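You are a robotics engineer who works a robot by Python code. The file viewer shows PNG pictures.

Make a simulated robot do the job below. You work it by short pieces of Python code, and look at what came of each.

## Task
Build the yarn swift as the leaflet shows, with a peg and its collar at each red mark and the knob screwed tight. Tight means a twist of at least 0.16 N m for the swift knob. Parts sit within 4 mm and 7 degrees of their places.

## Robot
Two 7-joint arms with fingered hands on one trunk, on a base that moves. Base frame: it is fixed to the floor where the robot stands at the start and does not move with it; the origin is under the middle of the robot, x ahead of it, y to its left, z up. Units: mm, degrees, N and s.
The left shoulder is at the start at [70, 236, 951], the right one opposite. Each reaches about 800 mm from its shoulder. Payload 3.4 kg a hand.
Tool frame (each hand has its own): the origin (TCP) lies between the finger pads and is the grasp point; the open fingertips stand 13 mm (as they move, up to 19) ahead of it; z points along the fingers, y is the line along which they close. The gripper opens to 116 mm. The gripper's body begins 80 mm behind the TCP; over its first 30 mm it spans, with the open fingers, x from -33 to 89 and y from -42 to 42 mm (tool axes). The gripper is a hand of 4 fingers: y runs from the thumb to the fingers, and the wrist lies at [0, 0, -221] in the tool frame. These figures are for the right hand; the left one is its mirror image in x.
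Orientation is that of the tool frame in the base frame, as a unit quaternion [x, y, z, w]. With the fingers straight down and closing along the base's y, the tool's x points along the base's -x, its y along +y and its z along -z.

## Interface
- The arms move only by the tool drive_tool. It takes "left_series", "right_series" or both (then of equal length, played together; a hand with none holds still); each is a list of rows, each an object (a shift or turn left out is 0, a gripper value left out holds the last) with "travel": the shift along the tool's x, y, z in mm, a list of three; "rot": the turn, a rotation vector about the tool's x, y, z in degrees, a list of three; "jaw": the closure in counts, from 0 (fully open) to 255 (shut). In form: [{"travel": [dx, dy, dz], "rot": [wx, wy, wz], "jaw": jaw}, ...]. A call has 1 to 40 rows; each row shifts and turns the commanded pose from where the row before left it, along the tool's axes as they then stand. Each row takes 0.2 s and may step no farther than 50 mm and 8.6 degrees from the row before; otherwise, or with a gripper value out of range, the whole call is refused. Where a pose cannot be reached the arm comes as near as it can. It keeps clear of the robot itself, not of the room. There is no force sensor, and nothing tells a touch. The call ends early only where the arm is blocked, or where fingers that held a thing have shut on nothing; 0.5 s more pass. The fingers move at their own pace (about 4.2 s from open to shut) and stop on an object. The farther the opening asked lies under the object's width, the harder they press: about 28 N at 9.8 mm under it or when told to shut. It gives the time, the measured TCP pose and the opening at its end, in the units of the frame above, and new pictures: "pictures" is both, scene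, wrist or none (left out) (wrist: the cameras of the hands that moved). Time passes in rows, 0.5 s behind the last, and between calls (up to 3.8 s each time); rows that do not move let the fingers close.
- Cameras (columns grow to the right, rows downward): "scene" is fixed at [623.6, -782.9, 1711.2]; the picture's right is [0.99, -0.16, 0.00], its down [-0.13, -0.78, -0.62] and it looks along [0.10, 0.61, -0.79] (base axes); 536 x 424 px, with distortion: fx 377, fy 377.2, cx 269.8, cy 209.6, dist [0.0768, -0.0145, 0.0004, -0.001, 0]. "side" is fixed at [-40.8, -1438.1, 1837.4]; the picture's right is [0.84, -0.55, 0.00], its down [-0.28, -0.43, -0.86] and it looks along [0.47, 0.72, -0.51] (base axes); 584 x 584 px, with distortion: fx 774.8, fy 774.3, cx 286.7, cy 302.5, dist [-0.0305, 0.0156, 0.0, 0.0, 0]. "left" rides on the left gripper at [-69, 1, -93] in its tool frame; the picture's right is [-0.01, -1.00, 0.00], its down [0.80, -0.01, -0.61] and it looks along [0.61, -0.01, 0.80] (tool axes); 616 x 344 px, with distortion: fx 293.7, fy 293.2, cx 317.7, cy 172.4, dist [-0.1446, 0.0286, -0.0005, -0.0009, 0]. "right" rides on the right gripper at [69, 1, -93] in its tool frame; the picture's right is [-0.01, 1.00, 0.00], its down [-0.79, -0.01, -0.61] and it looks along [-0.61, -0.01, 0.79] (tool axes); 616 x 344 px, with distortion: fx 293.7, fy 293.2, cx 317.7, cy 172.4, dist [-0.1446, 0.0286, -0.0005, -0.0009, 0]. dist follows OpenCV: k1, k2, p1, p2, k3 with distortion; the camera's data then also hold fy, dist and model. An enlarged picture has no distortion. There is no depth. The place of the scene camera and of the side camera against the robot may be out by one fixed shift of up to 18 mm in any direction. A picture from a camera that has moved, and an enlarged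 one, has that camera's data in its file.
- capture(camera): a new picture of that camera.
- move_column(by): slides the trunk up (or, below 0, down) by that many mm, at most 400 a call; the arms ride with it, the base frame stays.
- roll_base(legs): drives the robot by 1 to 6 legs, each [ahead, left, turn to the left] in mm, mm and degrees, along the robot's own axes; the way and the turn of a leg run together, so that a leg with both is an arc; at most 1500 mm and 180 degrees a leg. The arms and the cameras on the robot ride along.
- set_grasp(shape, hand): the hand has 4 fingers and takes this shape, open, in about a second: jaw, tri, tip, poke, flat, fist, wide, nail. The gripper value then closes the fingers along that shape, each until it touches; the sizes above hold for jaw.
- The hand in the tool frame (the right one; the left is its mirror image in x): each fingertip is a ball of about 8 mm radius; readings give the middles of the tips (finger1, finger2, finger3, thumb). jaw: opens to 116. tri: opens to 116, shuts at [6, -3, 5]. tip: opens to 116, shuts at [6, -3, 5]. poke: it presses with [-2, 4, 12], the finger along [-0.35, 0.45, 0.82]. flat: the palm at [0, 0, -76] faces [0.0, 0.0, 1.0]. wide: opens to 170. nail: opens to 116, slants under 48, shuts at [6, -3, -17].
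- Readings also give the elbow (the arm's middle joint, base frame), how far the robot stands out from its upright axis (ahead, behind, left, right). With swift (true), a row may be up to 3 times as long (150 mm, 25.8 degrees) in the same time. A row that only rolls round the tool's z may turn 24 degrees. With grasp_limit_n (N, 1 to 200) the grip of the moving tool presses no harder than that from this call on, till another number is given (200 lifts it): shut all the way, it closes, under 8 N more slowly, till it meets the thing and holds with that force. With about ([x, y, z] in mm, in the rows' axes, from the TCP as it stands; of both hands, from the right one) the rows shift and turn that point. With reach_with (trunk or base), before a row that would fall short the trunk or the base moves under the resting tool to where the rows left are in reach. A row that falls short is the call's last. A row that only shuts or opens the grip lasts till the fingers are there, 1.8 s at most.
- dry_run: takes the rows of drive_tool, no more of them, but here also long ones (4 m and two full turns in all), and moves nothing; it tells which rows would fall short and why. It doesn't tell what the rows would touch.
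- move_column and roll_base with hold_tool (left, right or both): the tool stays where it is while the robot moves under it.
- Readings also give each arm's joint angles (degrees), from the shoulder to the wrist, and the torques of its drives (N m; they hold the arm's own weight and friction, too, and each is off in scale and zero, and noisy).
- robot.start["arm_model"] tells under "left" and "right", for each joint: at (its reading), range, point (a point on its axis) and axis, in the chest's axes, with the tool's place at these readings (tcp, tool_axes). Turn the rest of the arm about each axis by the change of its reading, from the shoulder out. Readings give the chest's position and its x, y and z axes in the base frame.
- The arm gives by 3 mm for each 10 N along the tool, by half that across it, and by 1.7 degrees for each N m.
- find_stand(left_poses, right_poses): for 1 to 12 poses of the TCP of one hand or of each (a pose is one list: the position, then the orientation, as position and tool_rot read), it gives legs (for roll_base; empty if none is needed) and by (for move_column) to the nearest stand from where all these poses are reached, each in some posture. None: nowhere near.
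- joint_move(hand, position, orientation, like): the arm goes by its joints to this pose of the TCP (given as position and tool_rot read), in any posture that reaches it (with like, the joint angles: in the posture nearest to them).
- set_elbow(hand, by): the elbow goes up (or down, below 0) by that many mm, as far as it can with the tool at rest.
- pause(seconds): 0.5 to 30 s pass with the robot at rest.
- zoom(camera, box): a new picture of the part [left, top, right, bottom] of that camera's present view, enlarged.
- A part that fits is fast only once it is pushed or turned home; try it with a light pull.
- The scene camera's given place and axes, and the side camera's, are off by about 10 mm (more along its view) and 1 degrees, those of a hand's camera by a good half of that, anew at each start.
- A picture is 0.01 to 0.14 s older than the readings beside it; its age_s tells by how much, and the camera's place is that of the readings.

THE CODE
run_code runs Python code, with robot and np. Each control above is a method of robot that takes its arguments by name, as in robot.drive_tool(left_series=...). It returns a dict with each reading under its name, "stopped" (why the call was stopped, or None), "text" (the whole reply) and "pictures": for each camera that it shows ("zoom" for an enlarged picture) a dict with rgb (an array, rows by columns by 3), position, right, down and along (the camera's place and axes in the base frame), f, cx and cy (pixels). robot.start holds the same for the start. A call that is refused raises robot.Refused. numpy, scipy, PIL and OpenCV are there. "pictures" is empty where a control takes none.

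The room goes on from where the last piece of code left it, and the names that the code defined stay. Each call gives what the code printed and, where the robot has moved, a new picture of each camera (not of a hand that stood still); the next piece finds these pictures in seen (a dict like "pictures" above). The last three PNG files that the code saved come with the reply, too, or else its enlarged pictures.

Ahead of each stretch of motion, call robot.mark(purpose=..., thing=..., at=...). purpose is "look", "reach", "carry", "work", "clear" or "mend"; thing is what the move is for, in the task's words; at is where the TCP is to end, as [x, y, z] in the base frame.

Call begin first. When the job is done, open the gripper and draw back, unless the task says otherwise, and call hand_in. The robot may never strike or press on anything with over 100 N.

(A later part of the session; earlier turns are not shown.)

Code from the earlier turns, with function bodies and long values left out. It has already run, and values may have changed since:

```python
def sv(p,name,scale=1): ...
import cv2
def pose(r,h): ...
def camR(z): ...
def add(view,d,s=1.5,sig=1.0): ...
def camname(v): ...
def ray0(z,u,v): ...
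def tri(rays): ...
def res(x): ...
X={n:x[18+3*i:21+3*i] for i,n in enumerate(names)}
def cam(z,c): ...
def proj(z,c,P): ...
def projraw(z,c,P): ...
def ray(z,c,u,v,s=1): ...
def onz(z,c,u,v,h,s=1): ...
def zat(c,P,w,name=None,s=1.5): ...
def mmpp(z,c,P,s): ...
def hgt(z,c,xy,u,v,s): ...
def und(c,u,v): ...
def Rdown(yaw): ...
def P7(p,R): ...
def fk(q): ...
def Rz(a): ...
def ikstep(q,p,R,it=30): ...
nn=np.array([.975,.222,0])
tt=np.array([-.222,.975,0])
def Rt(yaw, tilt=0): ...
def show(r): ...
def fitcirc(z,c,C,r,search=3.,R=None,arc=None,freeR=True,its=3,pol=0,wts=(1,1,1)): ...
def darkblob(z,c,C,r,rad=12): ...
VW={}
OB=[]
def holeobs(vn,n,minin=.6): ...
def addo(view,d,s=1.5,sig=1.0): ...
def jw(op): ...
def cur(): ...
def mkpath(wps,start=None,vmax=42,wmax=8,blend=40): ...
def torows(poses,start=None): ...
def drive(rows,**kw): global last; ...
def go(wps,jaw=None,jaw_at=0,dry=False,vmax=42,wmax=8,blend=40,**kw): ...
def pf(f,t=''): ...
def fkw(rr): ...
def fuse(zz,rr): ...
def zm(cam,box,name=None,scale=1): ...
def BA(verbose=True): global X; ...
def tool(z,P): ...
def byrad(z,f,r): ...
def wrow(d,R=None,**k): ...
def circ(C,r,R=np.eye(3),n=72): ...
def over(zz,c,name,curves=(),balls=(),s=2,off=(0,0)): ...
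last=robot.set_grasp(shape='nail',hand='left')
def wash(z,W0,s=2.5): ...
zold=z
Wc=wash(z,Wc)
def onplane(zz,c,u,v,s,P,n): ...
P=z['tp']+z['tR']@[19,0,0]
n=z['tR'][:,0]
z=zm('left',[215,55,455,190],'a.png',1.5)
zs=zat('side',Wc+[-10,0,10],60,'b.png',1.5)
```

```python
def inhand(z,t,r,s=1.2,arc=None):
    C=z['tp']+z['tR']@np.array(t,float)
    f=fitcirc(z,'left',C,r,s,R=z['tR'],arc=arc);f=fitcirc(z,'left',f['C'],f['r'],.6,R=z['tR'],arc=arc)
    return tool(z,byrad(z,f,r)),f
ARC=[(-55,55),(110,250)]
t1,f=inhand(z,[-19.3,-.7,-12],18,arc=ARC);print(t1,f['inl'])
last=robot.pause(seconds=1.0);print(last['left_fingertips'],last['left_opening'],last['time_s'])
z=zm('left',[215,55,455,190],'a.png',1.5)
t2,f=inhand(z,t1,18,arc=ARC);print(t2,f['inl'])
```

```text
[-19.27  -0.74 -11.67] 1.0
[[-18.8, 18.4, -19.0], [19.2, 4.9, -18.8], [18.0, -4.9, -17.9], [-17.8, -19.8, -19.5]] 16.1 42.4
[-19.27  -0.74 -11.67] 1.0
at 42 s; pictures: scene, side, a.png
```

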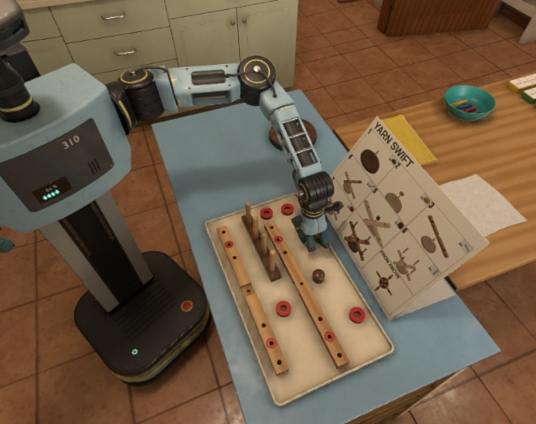

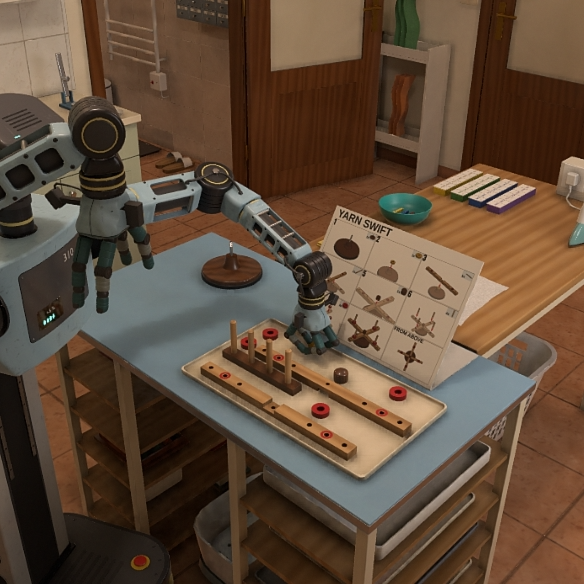

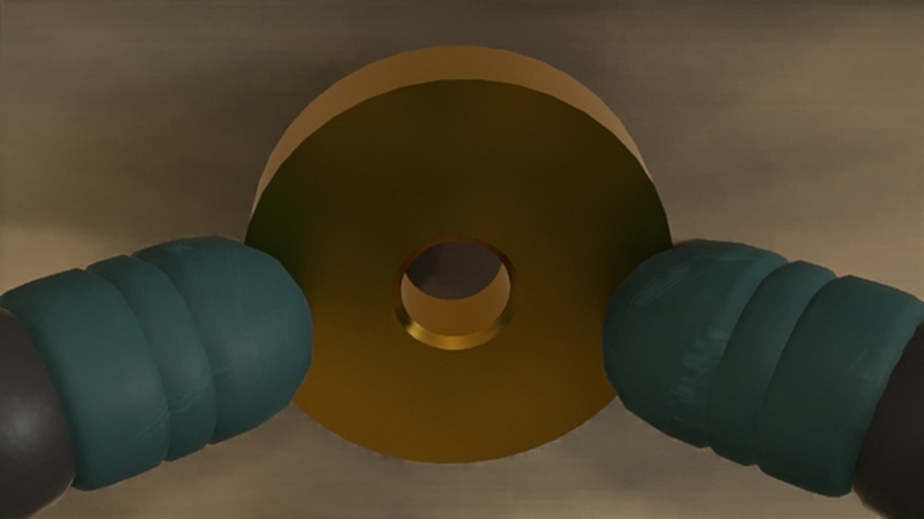

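```python
WT=t2.copy();p,R=cur();R2=Rt(14)
tg=X['pin']-R2@[-27,27,14]
wps=[(p+[-8,15,45],R2),(p+tt*230+[0,0,85],R2),(tg-tt*50-nn*20+[0,0,3],R2),(tg,R2)]
go(wps,dry=True,vmax=30)
go(wps,vmax=30,blend=60)
z=zm('left',[170,0,420,180],'a.png',1.5)
VW['l3']=(z,'left','s3')
zs=zat('side',X['pin'],60,'b.png',1.5)
zc=zat('scene',X['pin'],55,'c.png',1.5)
print(inhand(z,WT,18,arc=ARC)[0])
```

```text
18 every row is in reach
left fingertips at the last pose, as now bent (base frame): [[867.0, 208.0, 932.0], [834.0, 185.0, 931.0], [836.0, 175.0, 931.0], [876.0, 170.0, 933.0]]
stop stopped in row 5 (left hand): the held thing left the tool; the commanded pose is now the measured one t 43.5 p [ 814.3 -168.4  858.1] yaw 14.01 z [0.0027, -0.0057, -1.0] open 0.5 
  q [104.1, 76.5, -118.6, 100.6, -89.6, 74.4, -0.3] tau [10.75, -1.99, 5.5, -1.02, -0.14, 0.21, 0.02]
   ["left joints allow a turn about the tool's z of: [170.0, -170.0]", 'stopped in row 5 (left hand): the held thing left the tool; the commanded pose is now the measured one']
  rows 18 err [ -39.35 -353.15  -57.57] [-0.33 -0.16  0.01]
[-19.41  -0.3  -12.53]
at 44 s; pictures: scene, left, side, a.png, b.png, c.png
```

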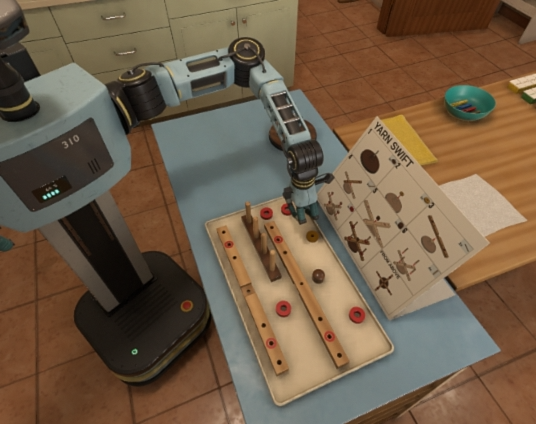

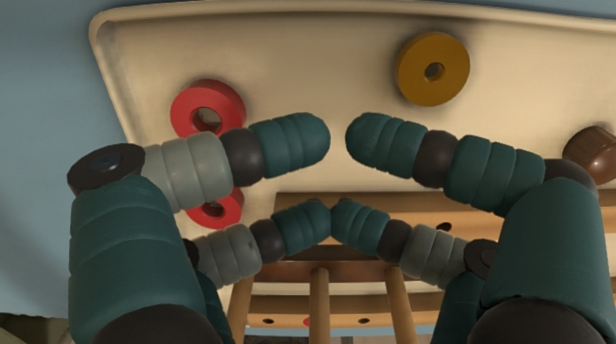

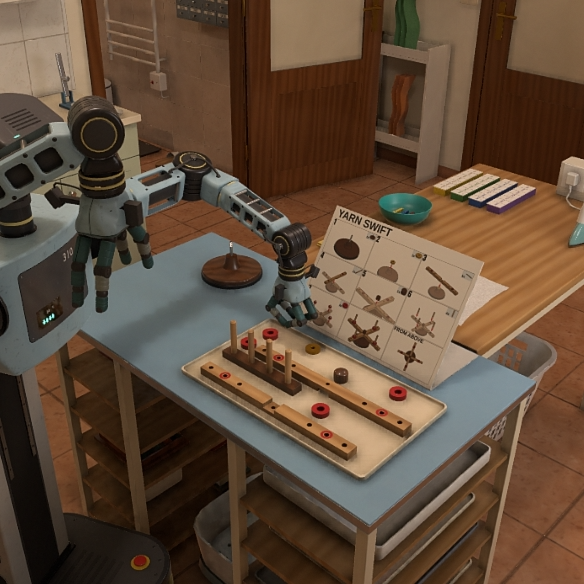

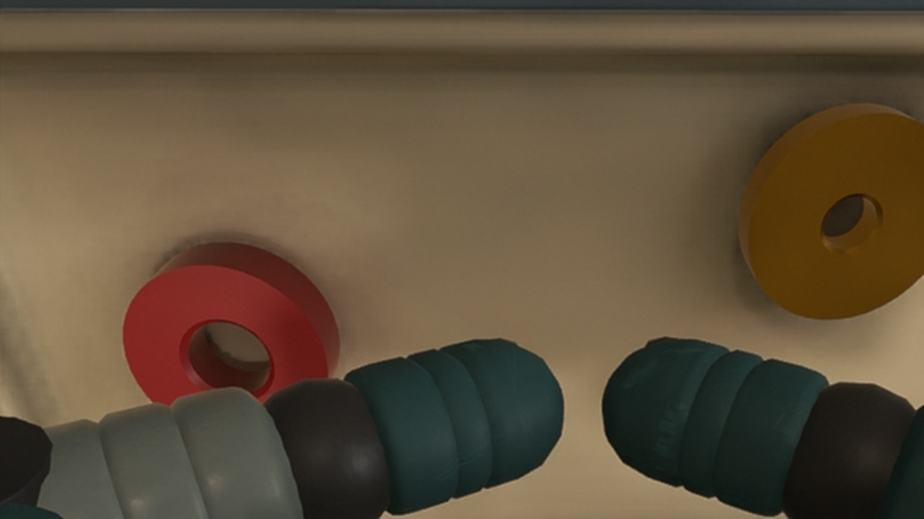

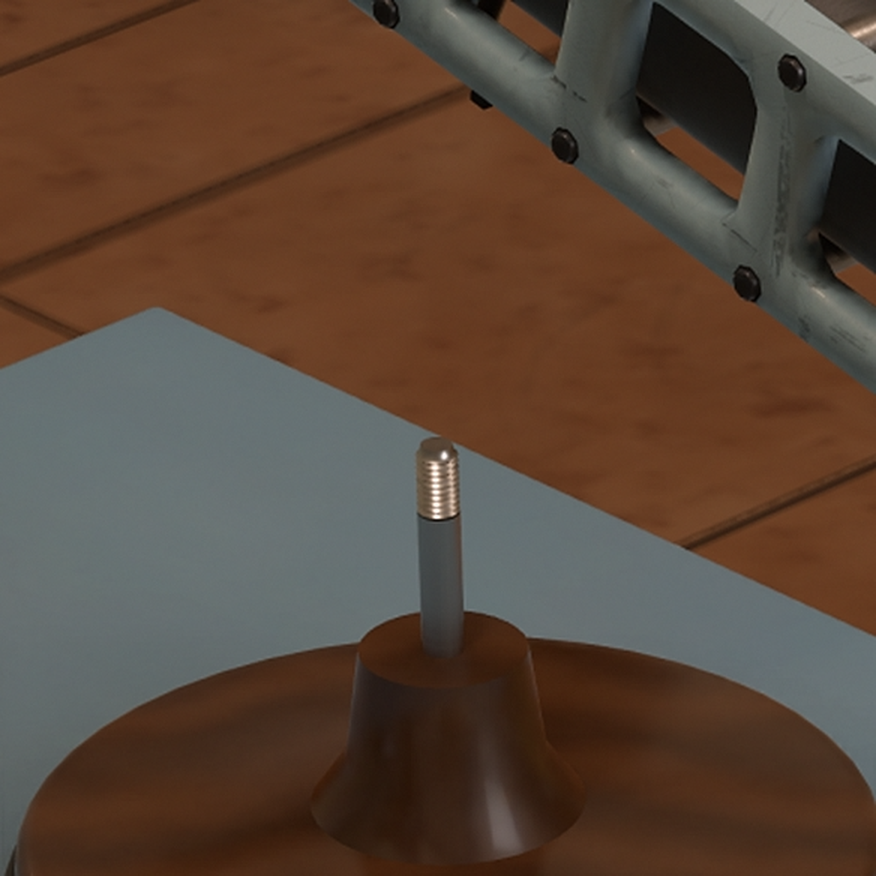

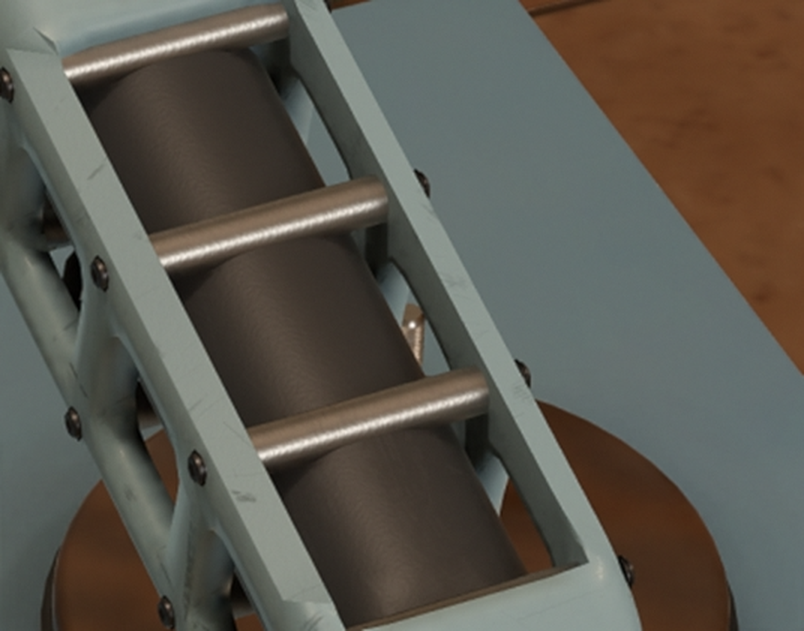

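```python
z=zm('left',[340,0,540,120],'a.png',1.5)
raw=fuse(dict(seen['left']),last);print(z['f'],z['cx'],z['cy'])
def undz(zz,c,u,v,h):
    K=np.array([[zz['f'],0,zz['cx']],[0,zz['fy'],zz['cy']],[0,0,1]])
    q=cv2.undistortPoints(np.array([[[u,v]]],float),K,np.array(zz['dist']))[0,0]
    o,R=cam(zz,c);d=R@np.r_[q,1];return o+d*(h-o[2])/d[2]
W0=undz(raw,'left',434,71,812);print(W0)
Wc=wash(z,W0,1.5)
z3=VW['l3'][0]
for v in (10,52,72): print(v,[(onz(z3,'left',850,v,h,1.5)-Wc)@Rz(14)[:,0] for h in (804,812)])
f=fitcirc(z3,'left',X['C2'],19,1.5,arc=[(-70,110)]);pf(f);print(X['C2'])
zs=zat('side',Wc+[10,0,0],60,'b.png',1.5)
```

```text
693.1 -22.4 470.8
[ 845.05 -214.53  812.  ]
 (array([ 844.31, -215.13,  812.  ]), 17.99, 1.0)
[ 844.3  -215.15  811.96] tool [-18.8  -52.07  47.1 ]
10 [np.float64(31.409729198377285), np.float64(32.1248270223821)]
52 [np.float64(25.54527647032729), np.float64(26.582291723050176)]
72 [np.float64(22.631942395108982), np.float64(23.828879307700536)]
 (array([ 791.95, -110.16,  815.91]), 19.04, 1.0)
[ 792.43 -110.74  815.91]
at 44 s; pictures: a.png, b.png
```

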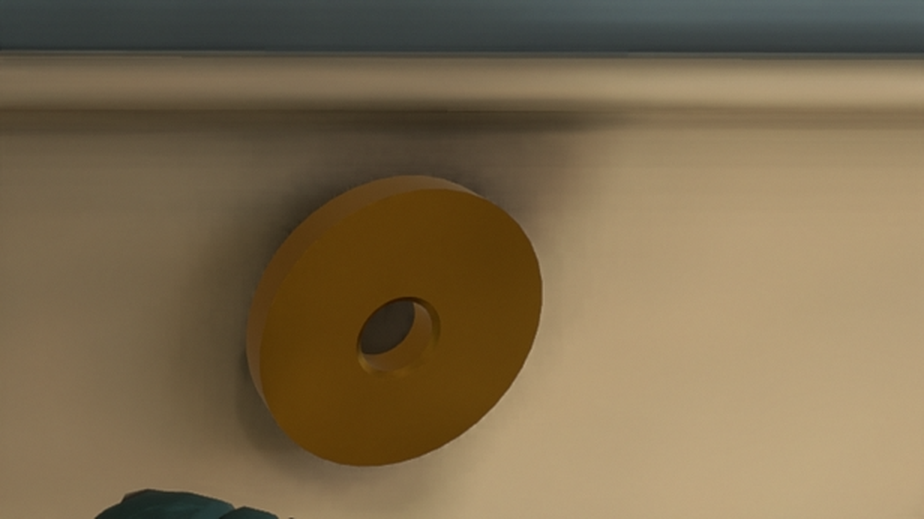

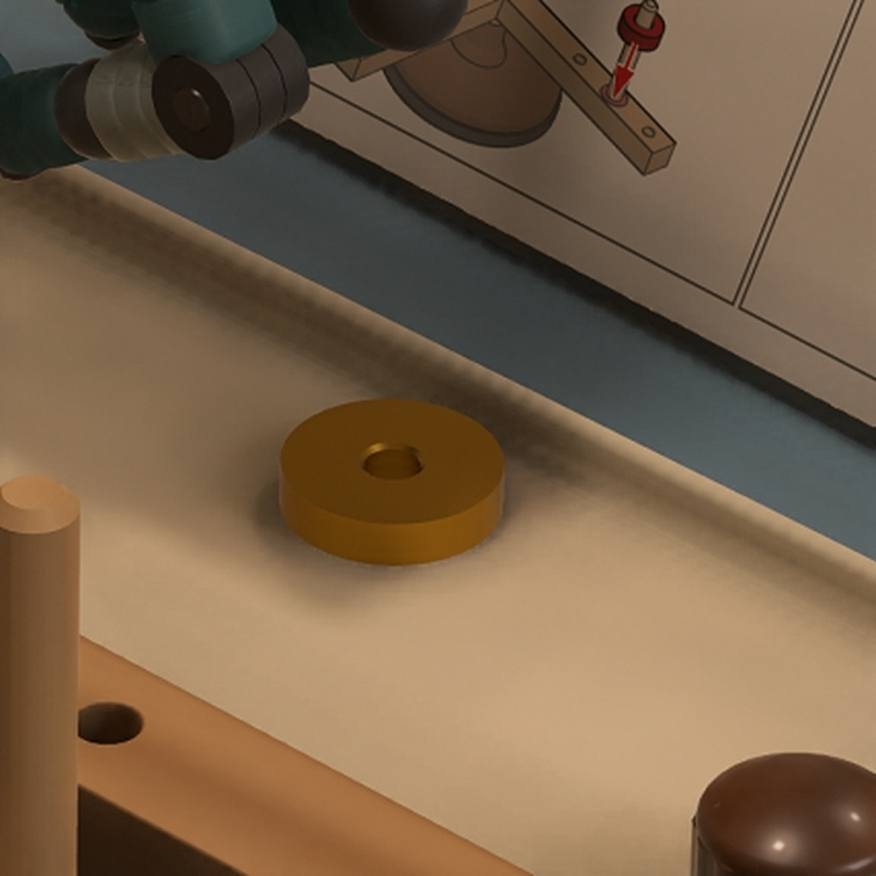

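```python
def gof(wps,z,jaw=None,jaw_at=0,vmax=42,wmax=8,blend=40,tail=(),**kw):
    st=(z['tp'],z['tR']);rows=torows(mkpath(wps,start=st,vmax=vmax,wmax=wmax,blend=blend),start=st)
    if jaw is not None: rows[min(jaw_at,len(rows)-1)]['jaw']=jaw
    drive(rows+list(tail),**kw);print(len(rows),last['left_fingertips'])
R2=Rt(14);tg=Wc-R2@[-.7,0,-13]
robot.mark(purpose='mend',thing='washer',at=[float(a) for a in tg])
gof([(tg+[0,0,28],R2),(tg+[0,0,9],R2)],z,jaw=jw(35),vmax=14,blend=15,grasp_limit_n=8)
z=zm('left',[200,80,460,250],'a.png',1.5)
Wc=wash(z,Wc)
```

```text
stop None t 45.6 p [ 844.3 -215.2  805.7] yaw 13.89 z [-0.0017, -0.0022, -1.0] open 35.1 
  q [93.7, 61.7, -117.8, 81.9, -84.4, 65.9, -5.0] tau [14.17, -0.27, 4.64, -1.03, -0.29, 0.11, 0.08]
   ["left joints allow a turn about the tool's z of: [160.0, -180.0]"]
8 [[-19.8, 24.5, -17.0], [18.5, 25.1, -16.9], [18.9, -25.6, -17.0], [-17.5, -24.7, -16.6]]
 (array([ 843.69, -215.  ,  811.96]), 18.05, 0.99)
[ 843.84 -214.95  812.18] tool [-0.12  0.4  -6.82]
at 46 s; pictures: scene, left, side, a.png
```

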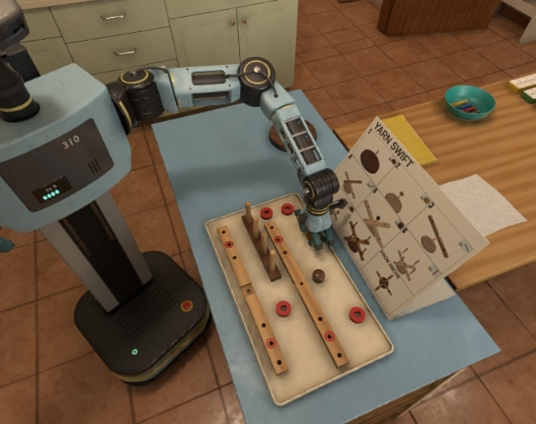

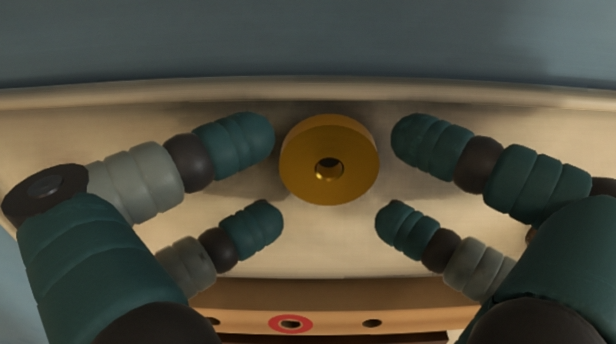

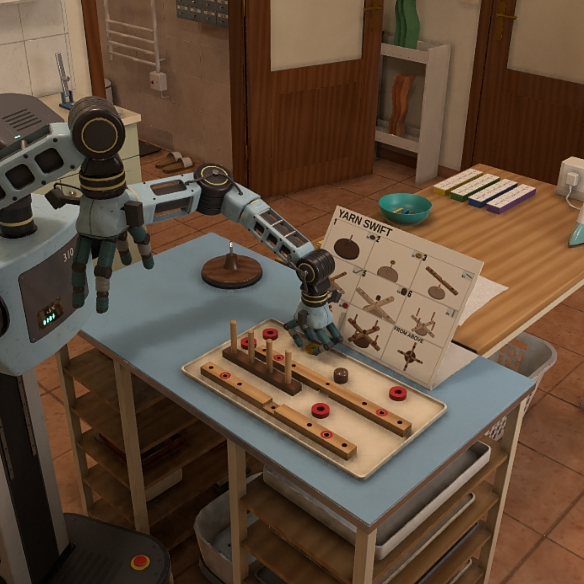

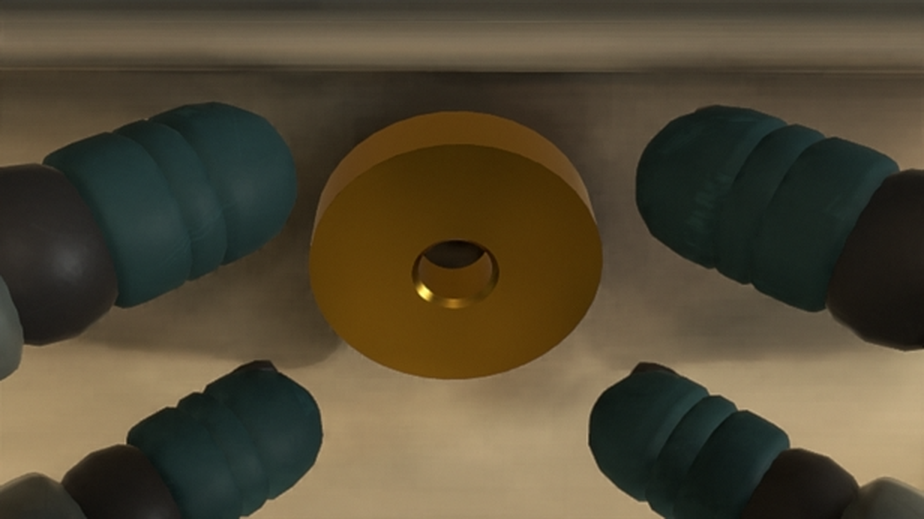

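```python
drive([dict(travel=[.4,.3,3.5]),dict(travel=[0,0,3.3]),dict(jaw=255),dict(),dict()],grasp_limit_n=12);print(last['left_fingertips'])
z=zm('left',[220,100,440,250],'a.png',1.5)
zs=zat('side',Wc+[0,0,10],60,'b.png',1.5)
zr=zat('right',Wc,70,'c.png',1.5)
ARC4=[(-20,20),(70,110),(160,200),(250,290)]
t1,f=inhand(z,[-.3,0,-13.5],18,arc=ARC4);print(t1,f['inl'])
```

```text
stop None t 49.0 p [ 844.1 -217.   801.3] yaw 13.90 z [-0.0015, -0.0042, -1.0] open 8.2 
  q [93.2, 61.5, -117.7, 81.5, -84.4, 65.3, -5.1] tau [11.03, -1.01, 3.45, -0.41, 0.36, 0.26, 0.04]
   ["left joints allow a turn about the tool's z of: [160.0, -180.0]"]
[[-18.3, 12.8, -16.0], [18.6, 13.8, -17.2], [18.5, -13.0, -15.7], [-17.9, -12.1, -17.0]]
[ -2.93  -0.23 -15.96] 0.5892857142857143
at 49 s; pictures: scene, left, side, a.png, b.png, c.png
```

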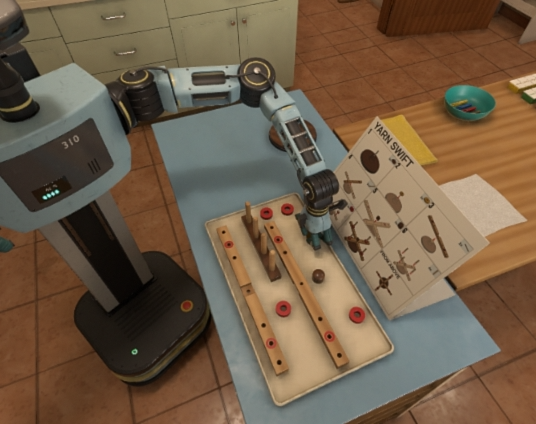

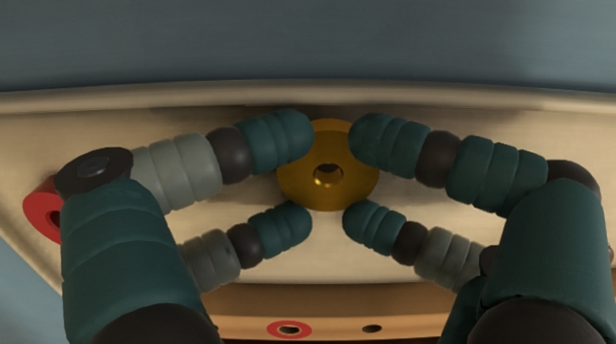

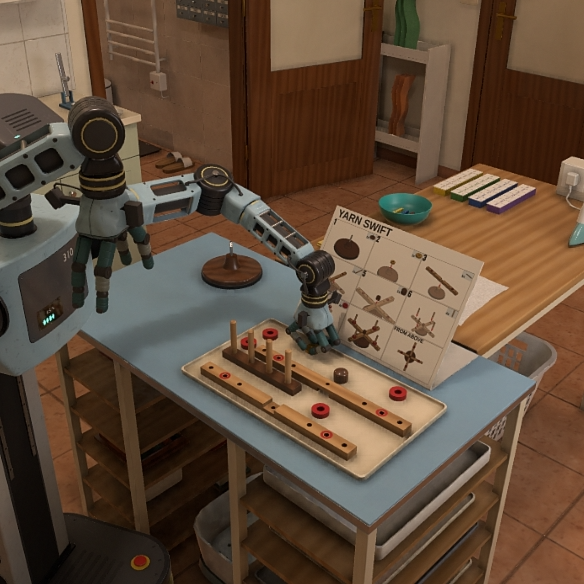

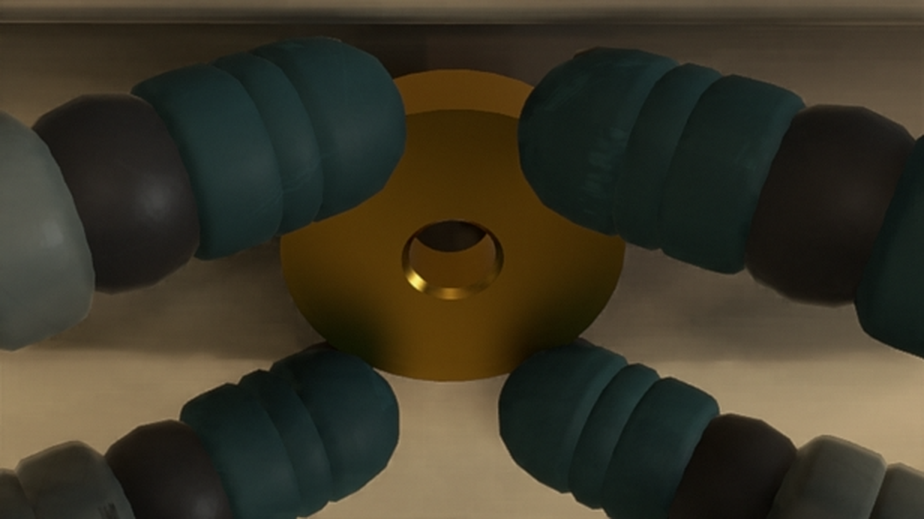

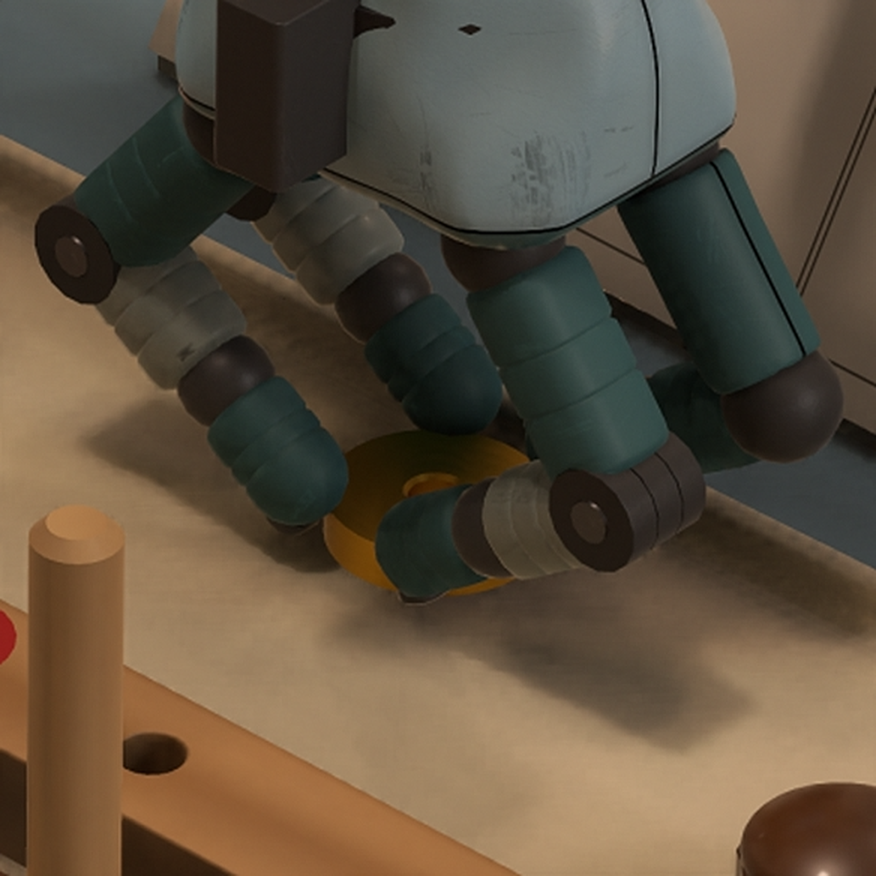

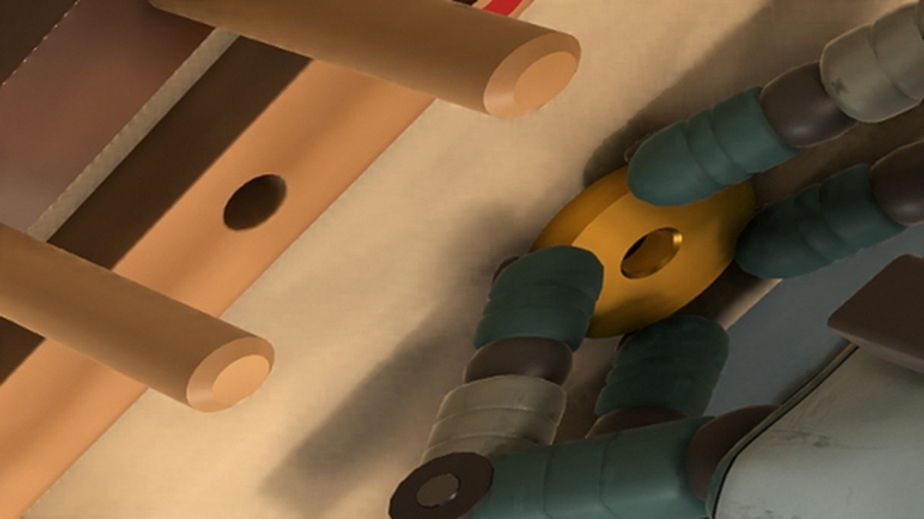

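```python
ARC4=[(-20,20),(55,95),(170,190),(265,305)]
def wash4(z,t):
    C=z['tp']+z['tR']@np.array(t,float)
    f=fitcirc(z,'left',C,18,2.5,R=z['tR'],arc=[(-20,20),(55,90),(270,305)]);t=tool(z,byrad(z,f,18))
    t,f=inhand(z,t,18,.8,arc=ARC4);print('washer in tool',t,f['inl'],'world',z['tp']+z['tR']@t);return t
t1=wash4(z,[-.3,0,-11.2])
robot.mark(purpose='carry',thing='washer',at=[873.,217.,857.])
drive([dict(travel=[0,0,-d]) for d in (2,3,5)]);print(last['left_fingertips'])
z=zm('left',[220,100,440,250],'a.png',1.5)
zs=zat('side',Wc+[0,0,10],60,'b.png',1.5)
t2=wash4(z,t1)
```

```text
washer in tool [ 0.11  0.89 -9.92] 1.0 world [ 843.32 -216.23  811.73]
stop None t 50.0 p [ 843.2 -215.5  811.2] yaw 13.90 z [-0.0015, -0.0042, -1.0] open 8.2 
  q [94.3, 62.5, -117.4, 83.0, -84.8, 66.5, -4.7] tau [15.34, -0.7, 5.33, -1.42, -0.13, 0.25, -0.04]
   ["left joints allow a turn about the tool's z of: [160.0, -180.0]"]
[[-18.3, 12.8, -16.0], [18.6, 13.8, -17.2], [18.5, -13.0, -15.7], [-17.9, -12.1, -17.0]]
washer in tool [ 0.16  0.87 -9.8 ] 1.0 world [ 842.12 -214.43  820.61]
at 50 s; pictures: scene, left, side, a.png, b.png
```

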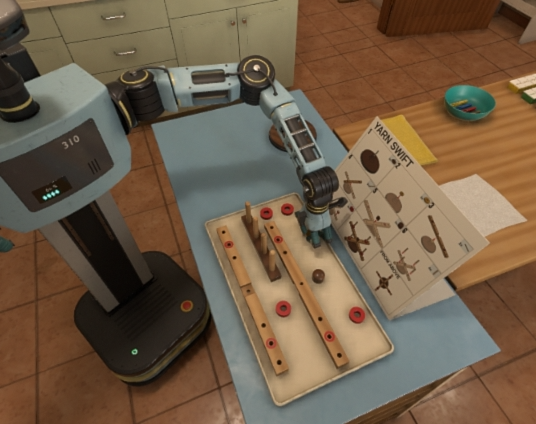

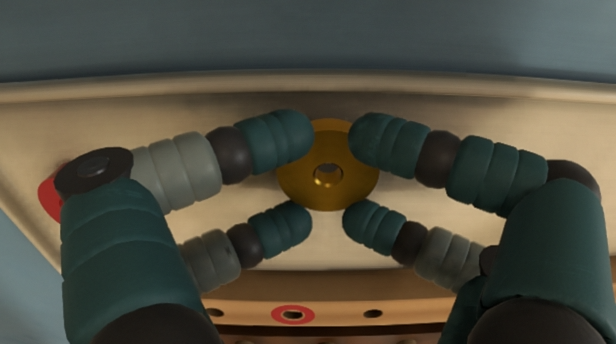

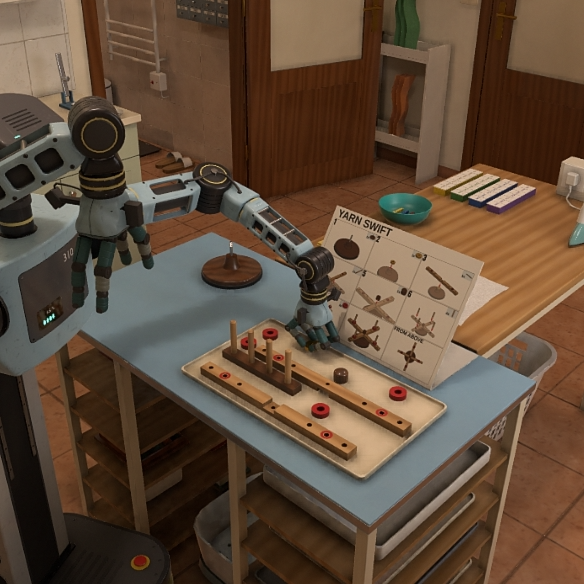

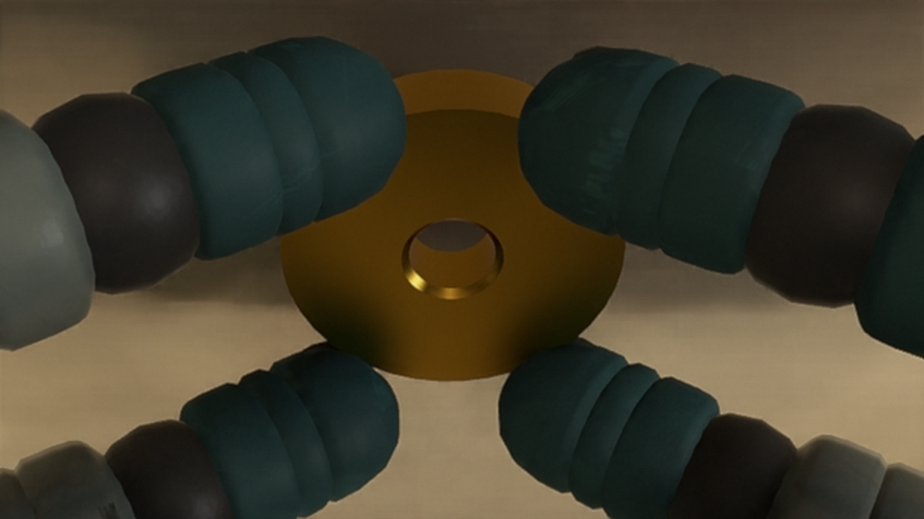

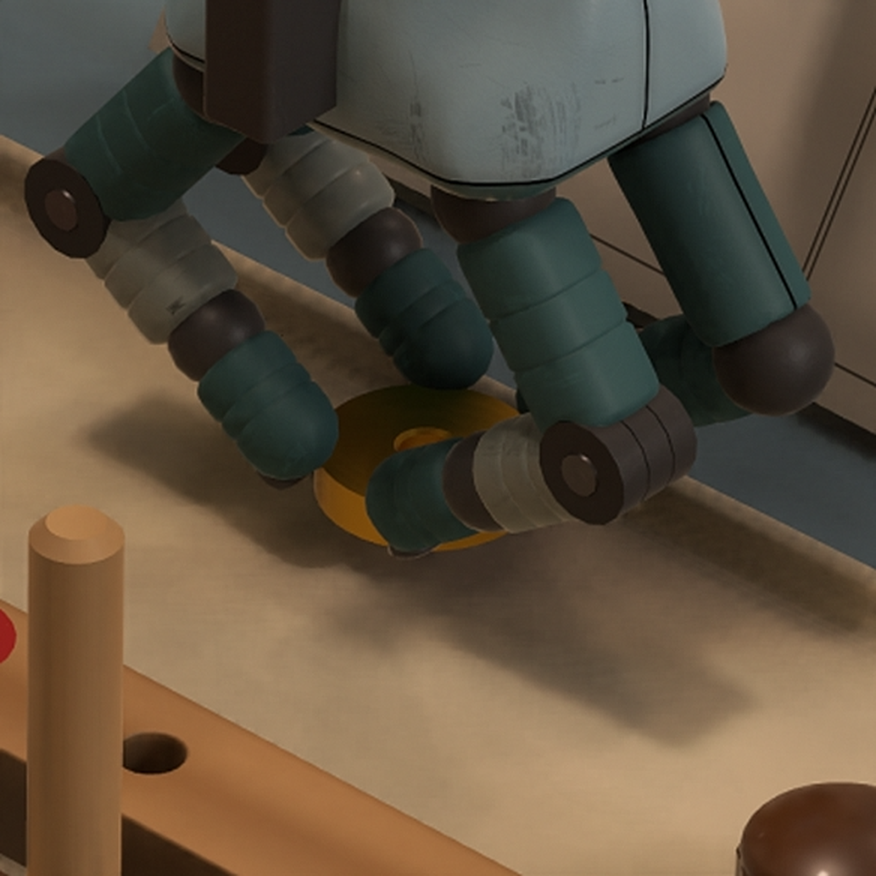

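```python
p,R=z['tp'],z['tR']
gof([(p+[0,0,12]+tt*6,R),(p+[0,0,20]+tt*50-nn*4,R)],z,vmax=12,blend=10)
z=zm('left',[220,100,440,250],'a.png',1.5)
t3=wash4(z,t2)
```

```text
stop None t 51.9 p [ 829.5 -168.5  830.3] yaw 13.90 z [-0.0015, -0.0042, -1.0] open 8.2 
  q [98.3, 74.3, -117.2, 95.2, -89.4, 70.4, -3.3] tau [12.09, -0.76, 5.05, -0.98, -0.27, 0.29, 0.05]
   ["left joints allow a turn about the tool's z of: [170.0, -170.0]"]
7 [[-18.3, 12.8, -16.0], [18.6, 13.8, -17.2], [18.5, -13.0, -15.7], [-17.9, -12.1, -17.0]]
washer in tool [ 0.19  0.87 -9.76] 1.0 world [ 828.35 -168.22  839.63]
at 52 s; pictures: scene, left, side, a.png
```

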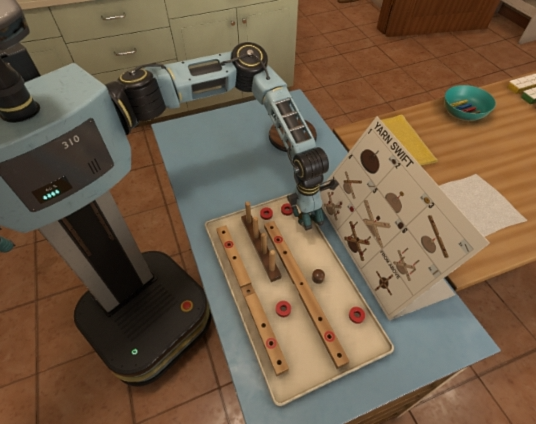

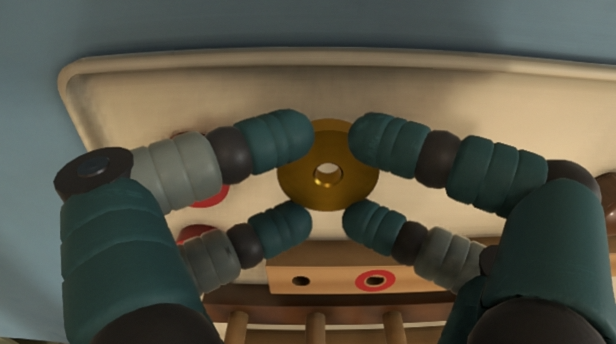

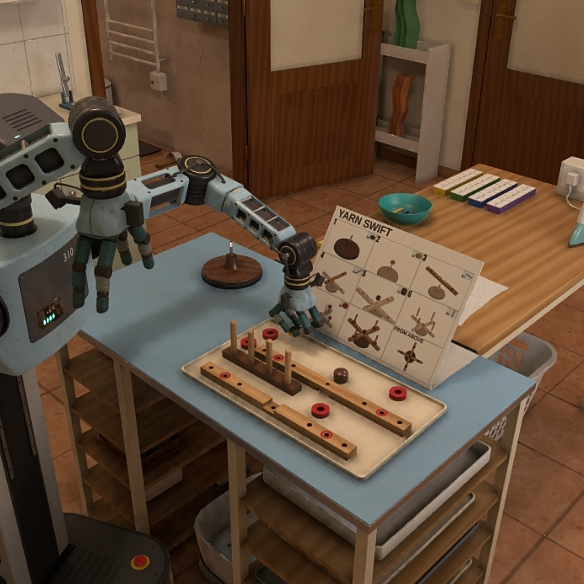

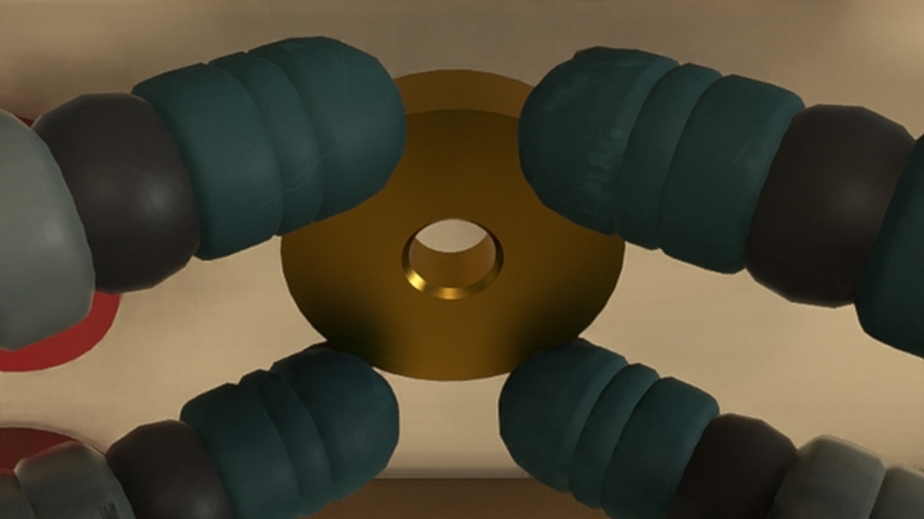

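```python
p,R=z['tp'],z['tR'];R2=Rt(14)
tg=X['pin']-R2@[-27,0,10]
gof([(p+tt*130+[0,0,8],R2),(tg-tt*70-nn*25-[0,0,2],R2),(tg,R2)],z,vmax=16,blend=60)
z=zm('left',[220,100,440,250])
t3=wash4(z,t3)
zp=zm('left',[240,10,420,125],'a.png',1.5);VW['l3']=(zp,'left','s3')
zs=zat('side',X['pin'],60,'b.png',1.5)
zc=zat('scene',X['pin'],55,'c.png',1.5)
```

```text
stop None t 57.8 p [846.5 212.  914.6] yaw 13.89 z [-0.0005, 0.004, -1.0] open 8.1 
  q [104.5, 128.4, -96.7, 93.5, -99.0, 95.3, -58.4] tau [-1.73, -2.09, 5.51, 0.15, -0.25, 0.21, 0.04]
   ["left joints allow a turn about the tool's z of: [110.0, -230.0]"]
27 [[-18.3, 12.8, -16.0], [18.6, 13.8, -17.2], [18.5, -13.0, -15.7], [-17.9, -12.1, -17.0]]
washer in tool [ 0.15  0.86 -9.73] 0.9795918367346939 world [846.01 212.5  924.47]
at 58 s; pictures: scene, left, side, a.png, b.png, c.png
```

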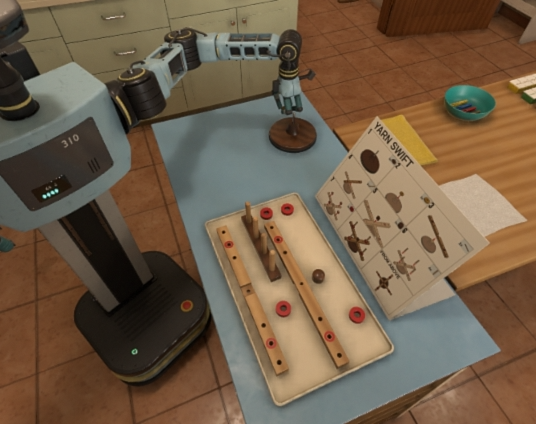

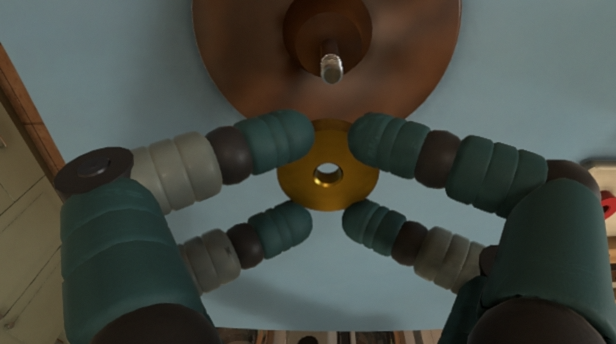

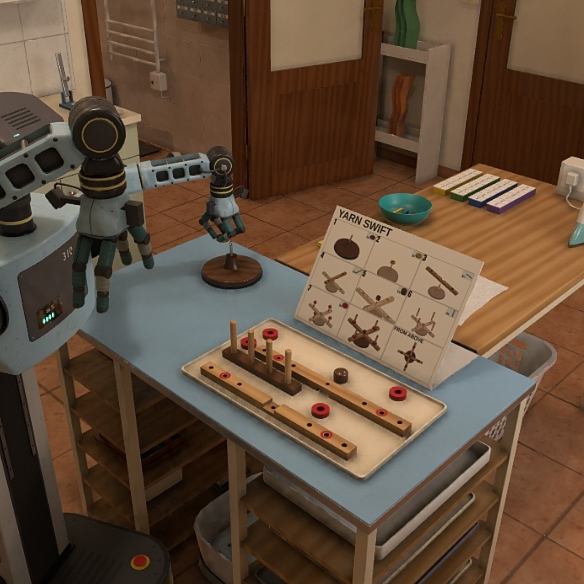

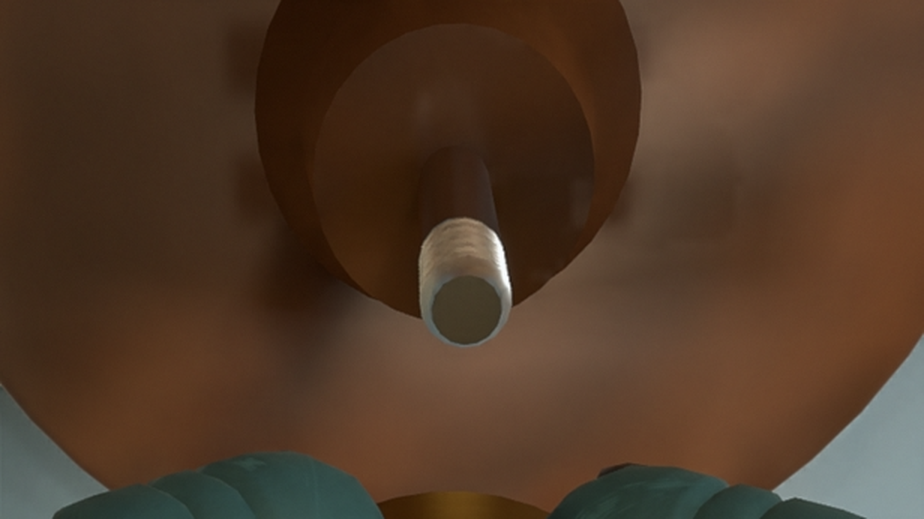

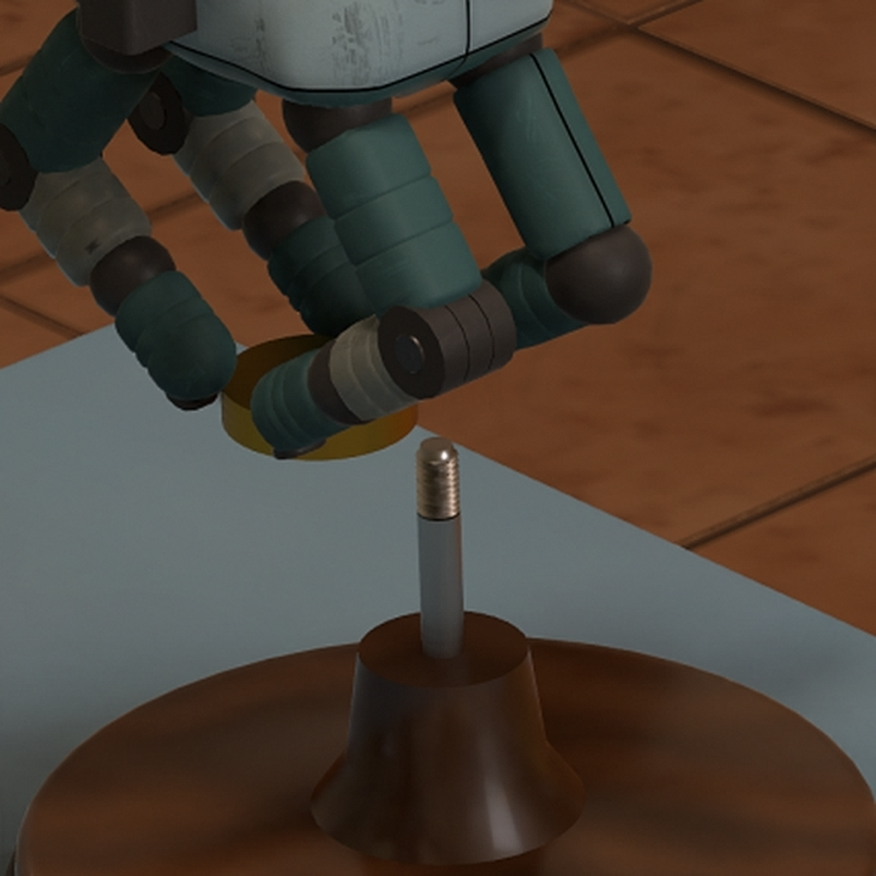

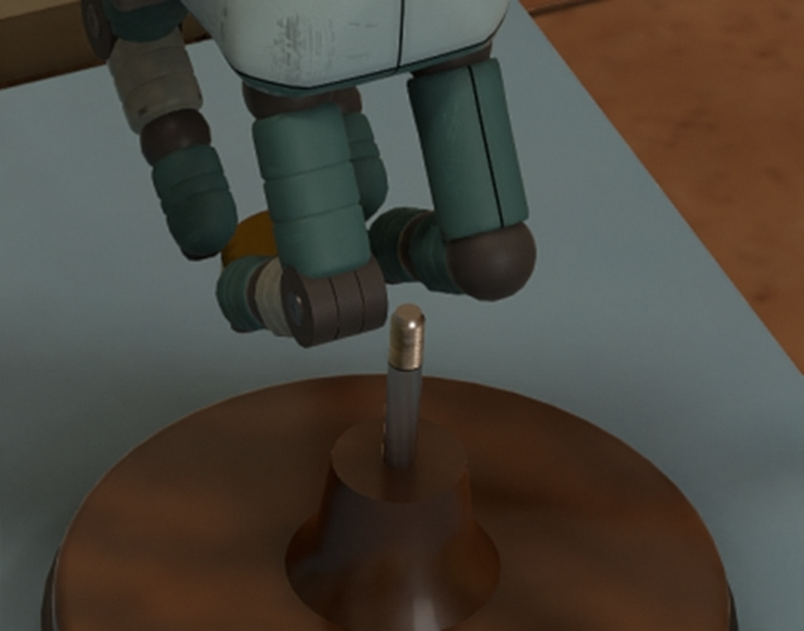

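```python
VW['side_p3']=(zs,'side','s3');VW['sc_p3']=(zc,'scene','s3')
OB[:]=[o for o in OB if o[0] not in('side_base','sc_base')]
addo('l3',dict(pin=(466.5,310)),sig=1);addo('side_p3',dict(pin=(437,445)),sig=1.2);addo('sc_p3',dict(pin=(408,312)),sig=1.2)
for v,uv in (('l3',(455,172)),('side_p3',(443,649)),('sc_p3',(399,459))):
    zz,c,_=VW[v];f=fitcirc(zz,c,onz(zz,c,*uv,X['cone'][2],1.5),16,.9);pf(f,v);OB.append((v,'cone',*f['uv'],1))
BA(['pin','cone','Ac','Bc'])
Wh=z['tp']+z['tR']@(t3+[0,0,8])
f=fitcirc(zs,'side',Wh,18,1.5,arc=[(155,200),(245,325)],freeR=False);pf(f);print(Wh)
off=f['uv']-proj(zs,'side',Wh)[0];print('side off mm',off*mmpp(zs,'side',Wh,1))
o,d=ray(zp,'left',466.5,310,1.5)
for h in (900,901,902,903):
    P=o+d*(h-o[2])/d[2];print(h,tool(z,P),((np.array([437,445])+.5)/1.5-.5-proj(zs,'side',P)[0]-off)*mmpp(zs,'side',P,1))
print(z['tR'].round(4).tolist())
over(zs,'side','b.png',[circ(Wh,18),circ(Wh+[0,0,8],18),circ(X['cone'],16),circ(X['pin'],2.8)])
over(z,'left','a.png',[circ(Wh,18,z['tR']),circ(Wh-8*z['tR'][:,2],18,z['tR']),circ(Wh-.7*z['tR'][:,2],4.6,z['tR']),circ(Wh-7.3*z['tR'][:,2],4.6,z['tR'])])
```

```text
l3 (array([873.22, 217.93, 859.4 ]), 15.95, 0.89)
side_p3 (array([873.01, 216.74, 859.4 ]), 15.95, 0.89)
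sc_p3 (array([873.22, 217.1 , 859.4 ]), 15.98, 0.91)
rms 0.2977646234173546
side [ 3.8   6.5   4.49  0.15  0.18 -0.28] [2.19 1.85 1.57 0.06 0.07 0.06]
scene [ 8.1  11.17  8.13 -0.1  -0.24 -0.32] [2.34 1.73 0.96 0.09 0.13 0.09]
right [ 2.83  2.61 -1.4  -0.53 -0.54 -0.41] [1.08 1.01 0.9  0.11 0.11 0.08]
left [-5.38  3.82  4.65 -0.17 -0.    0.06] [0.43 0.37 0.59 0.09 0.11 0.1 ]
s1 [ 0.13  0.53 -0.25 -0.03  0.02 -0.  ]
s2 [-0.39 -0.06 -0.04  0.02 -0.02  0.  ]
s3 [ 0.16 -0.04 -0.01  0.    0.    0.  ]
Ac [ 644.85 -356.36  814.09] [0.47 0.51 0.58]
Bc [ 780.66 -361.97  824.22] [0.51 0.52 0.56]
cone [873.21 217.74 858.96] [0.68 0.7  0.8 ]
pin [873.21 217.73 901.33] [0.68 0.69 0.76]
len 379.9921216857863
 (array([846.19, 212.41, 916.47]), 18.0, 1.0)
[846.01 212.52 916.47]
side off mm [0.21 0.  ]
900 [-27.    -0.59  14.75] [ 0.33 -1.3 ]
901 [-27.34  -0.54  13.75] [ 0.14 -0.27]
902 [-27.68  -0.49  12.75] [-0.04  0.75]
903 [-28.03  -0.44  11.75] [-0.22  1.78]
[[-0.9704, -0.2413, -0.0002], [-0.2413, 0.9704, 0.003], [-0.0005, 0.003, -1.0]]
at 58 s; pictures: b.png, a.png
```

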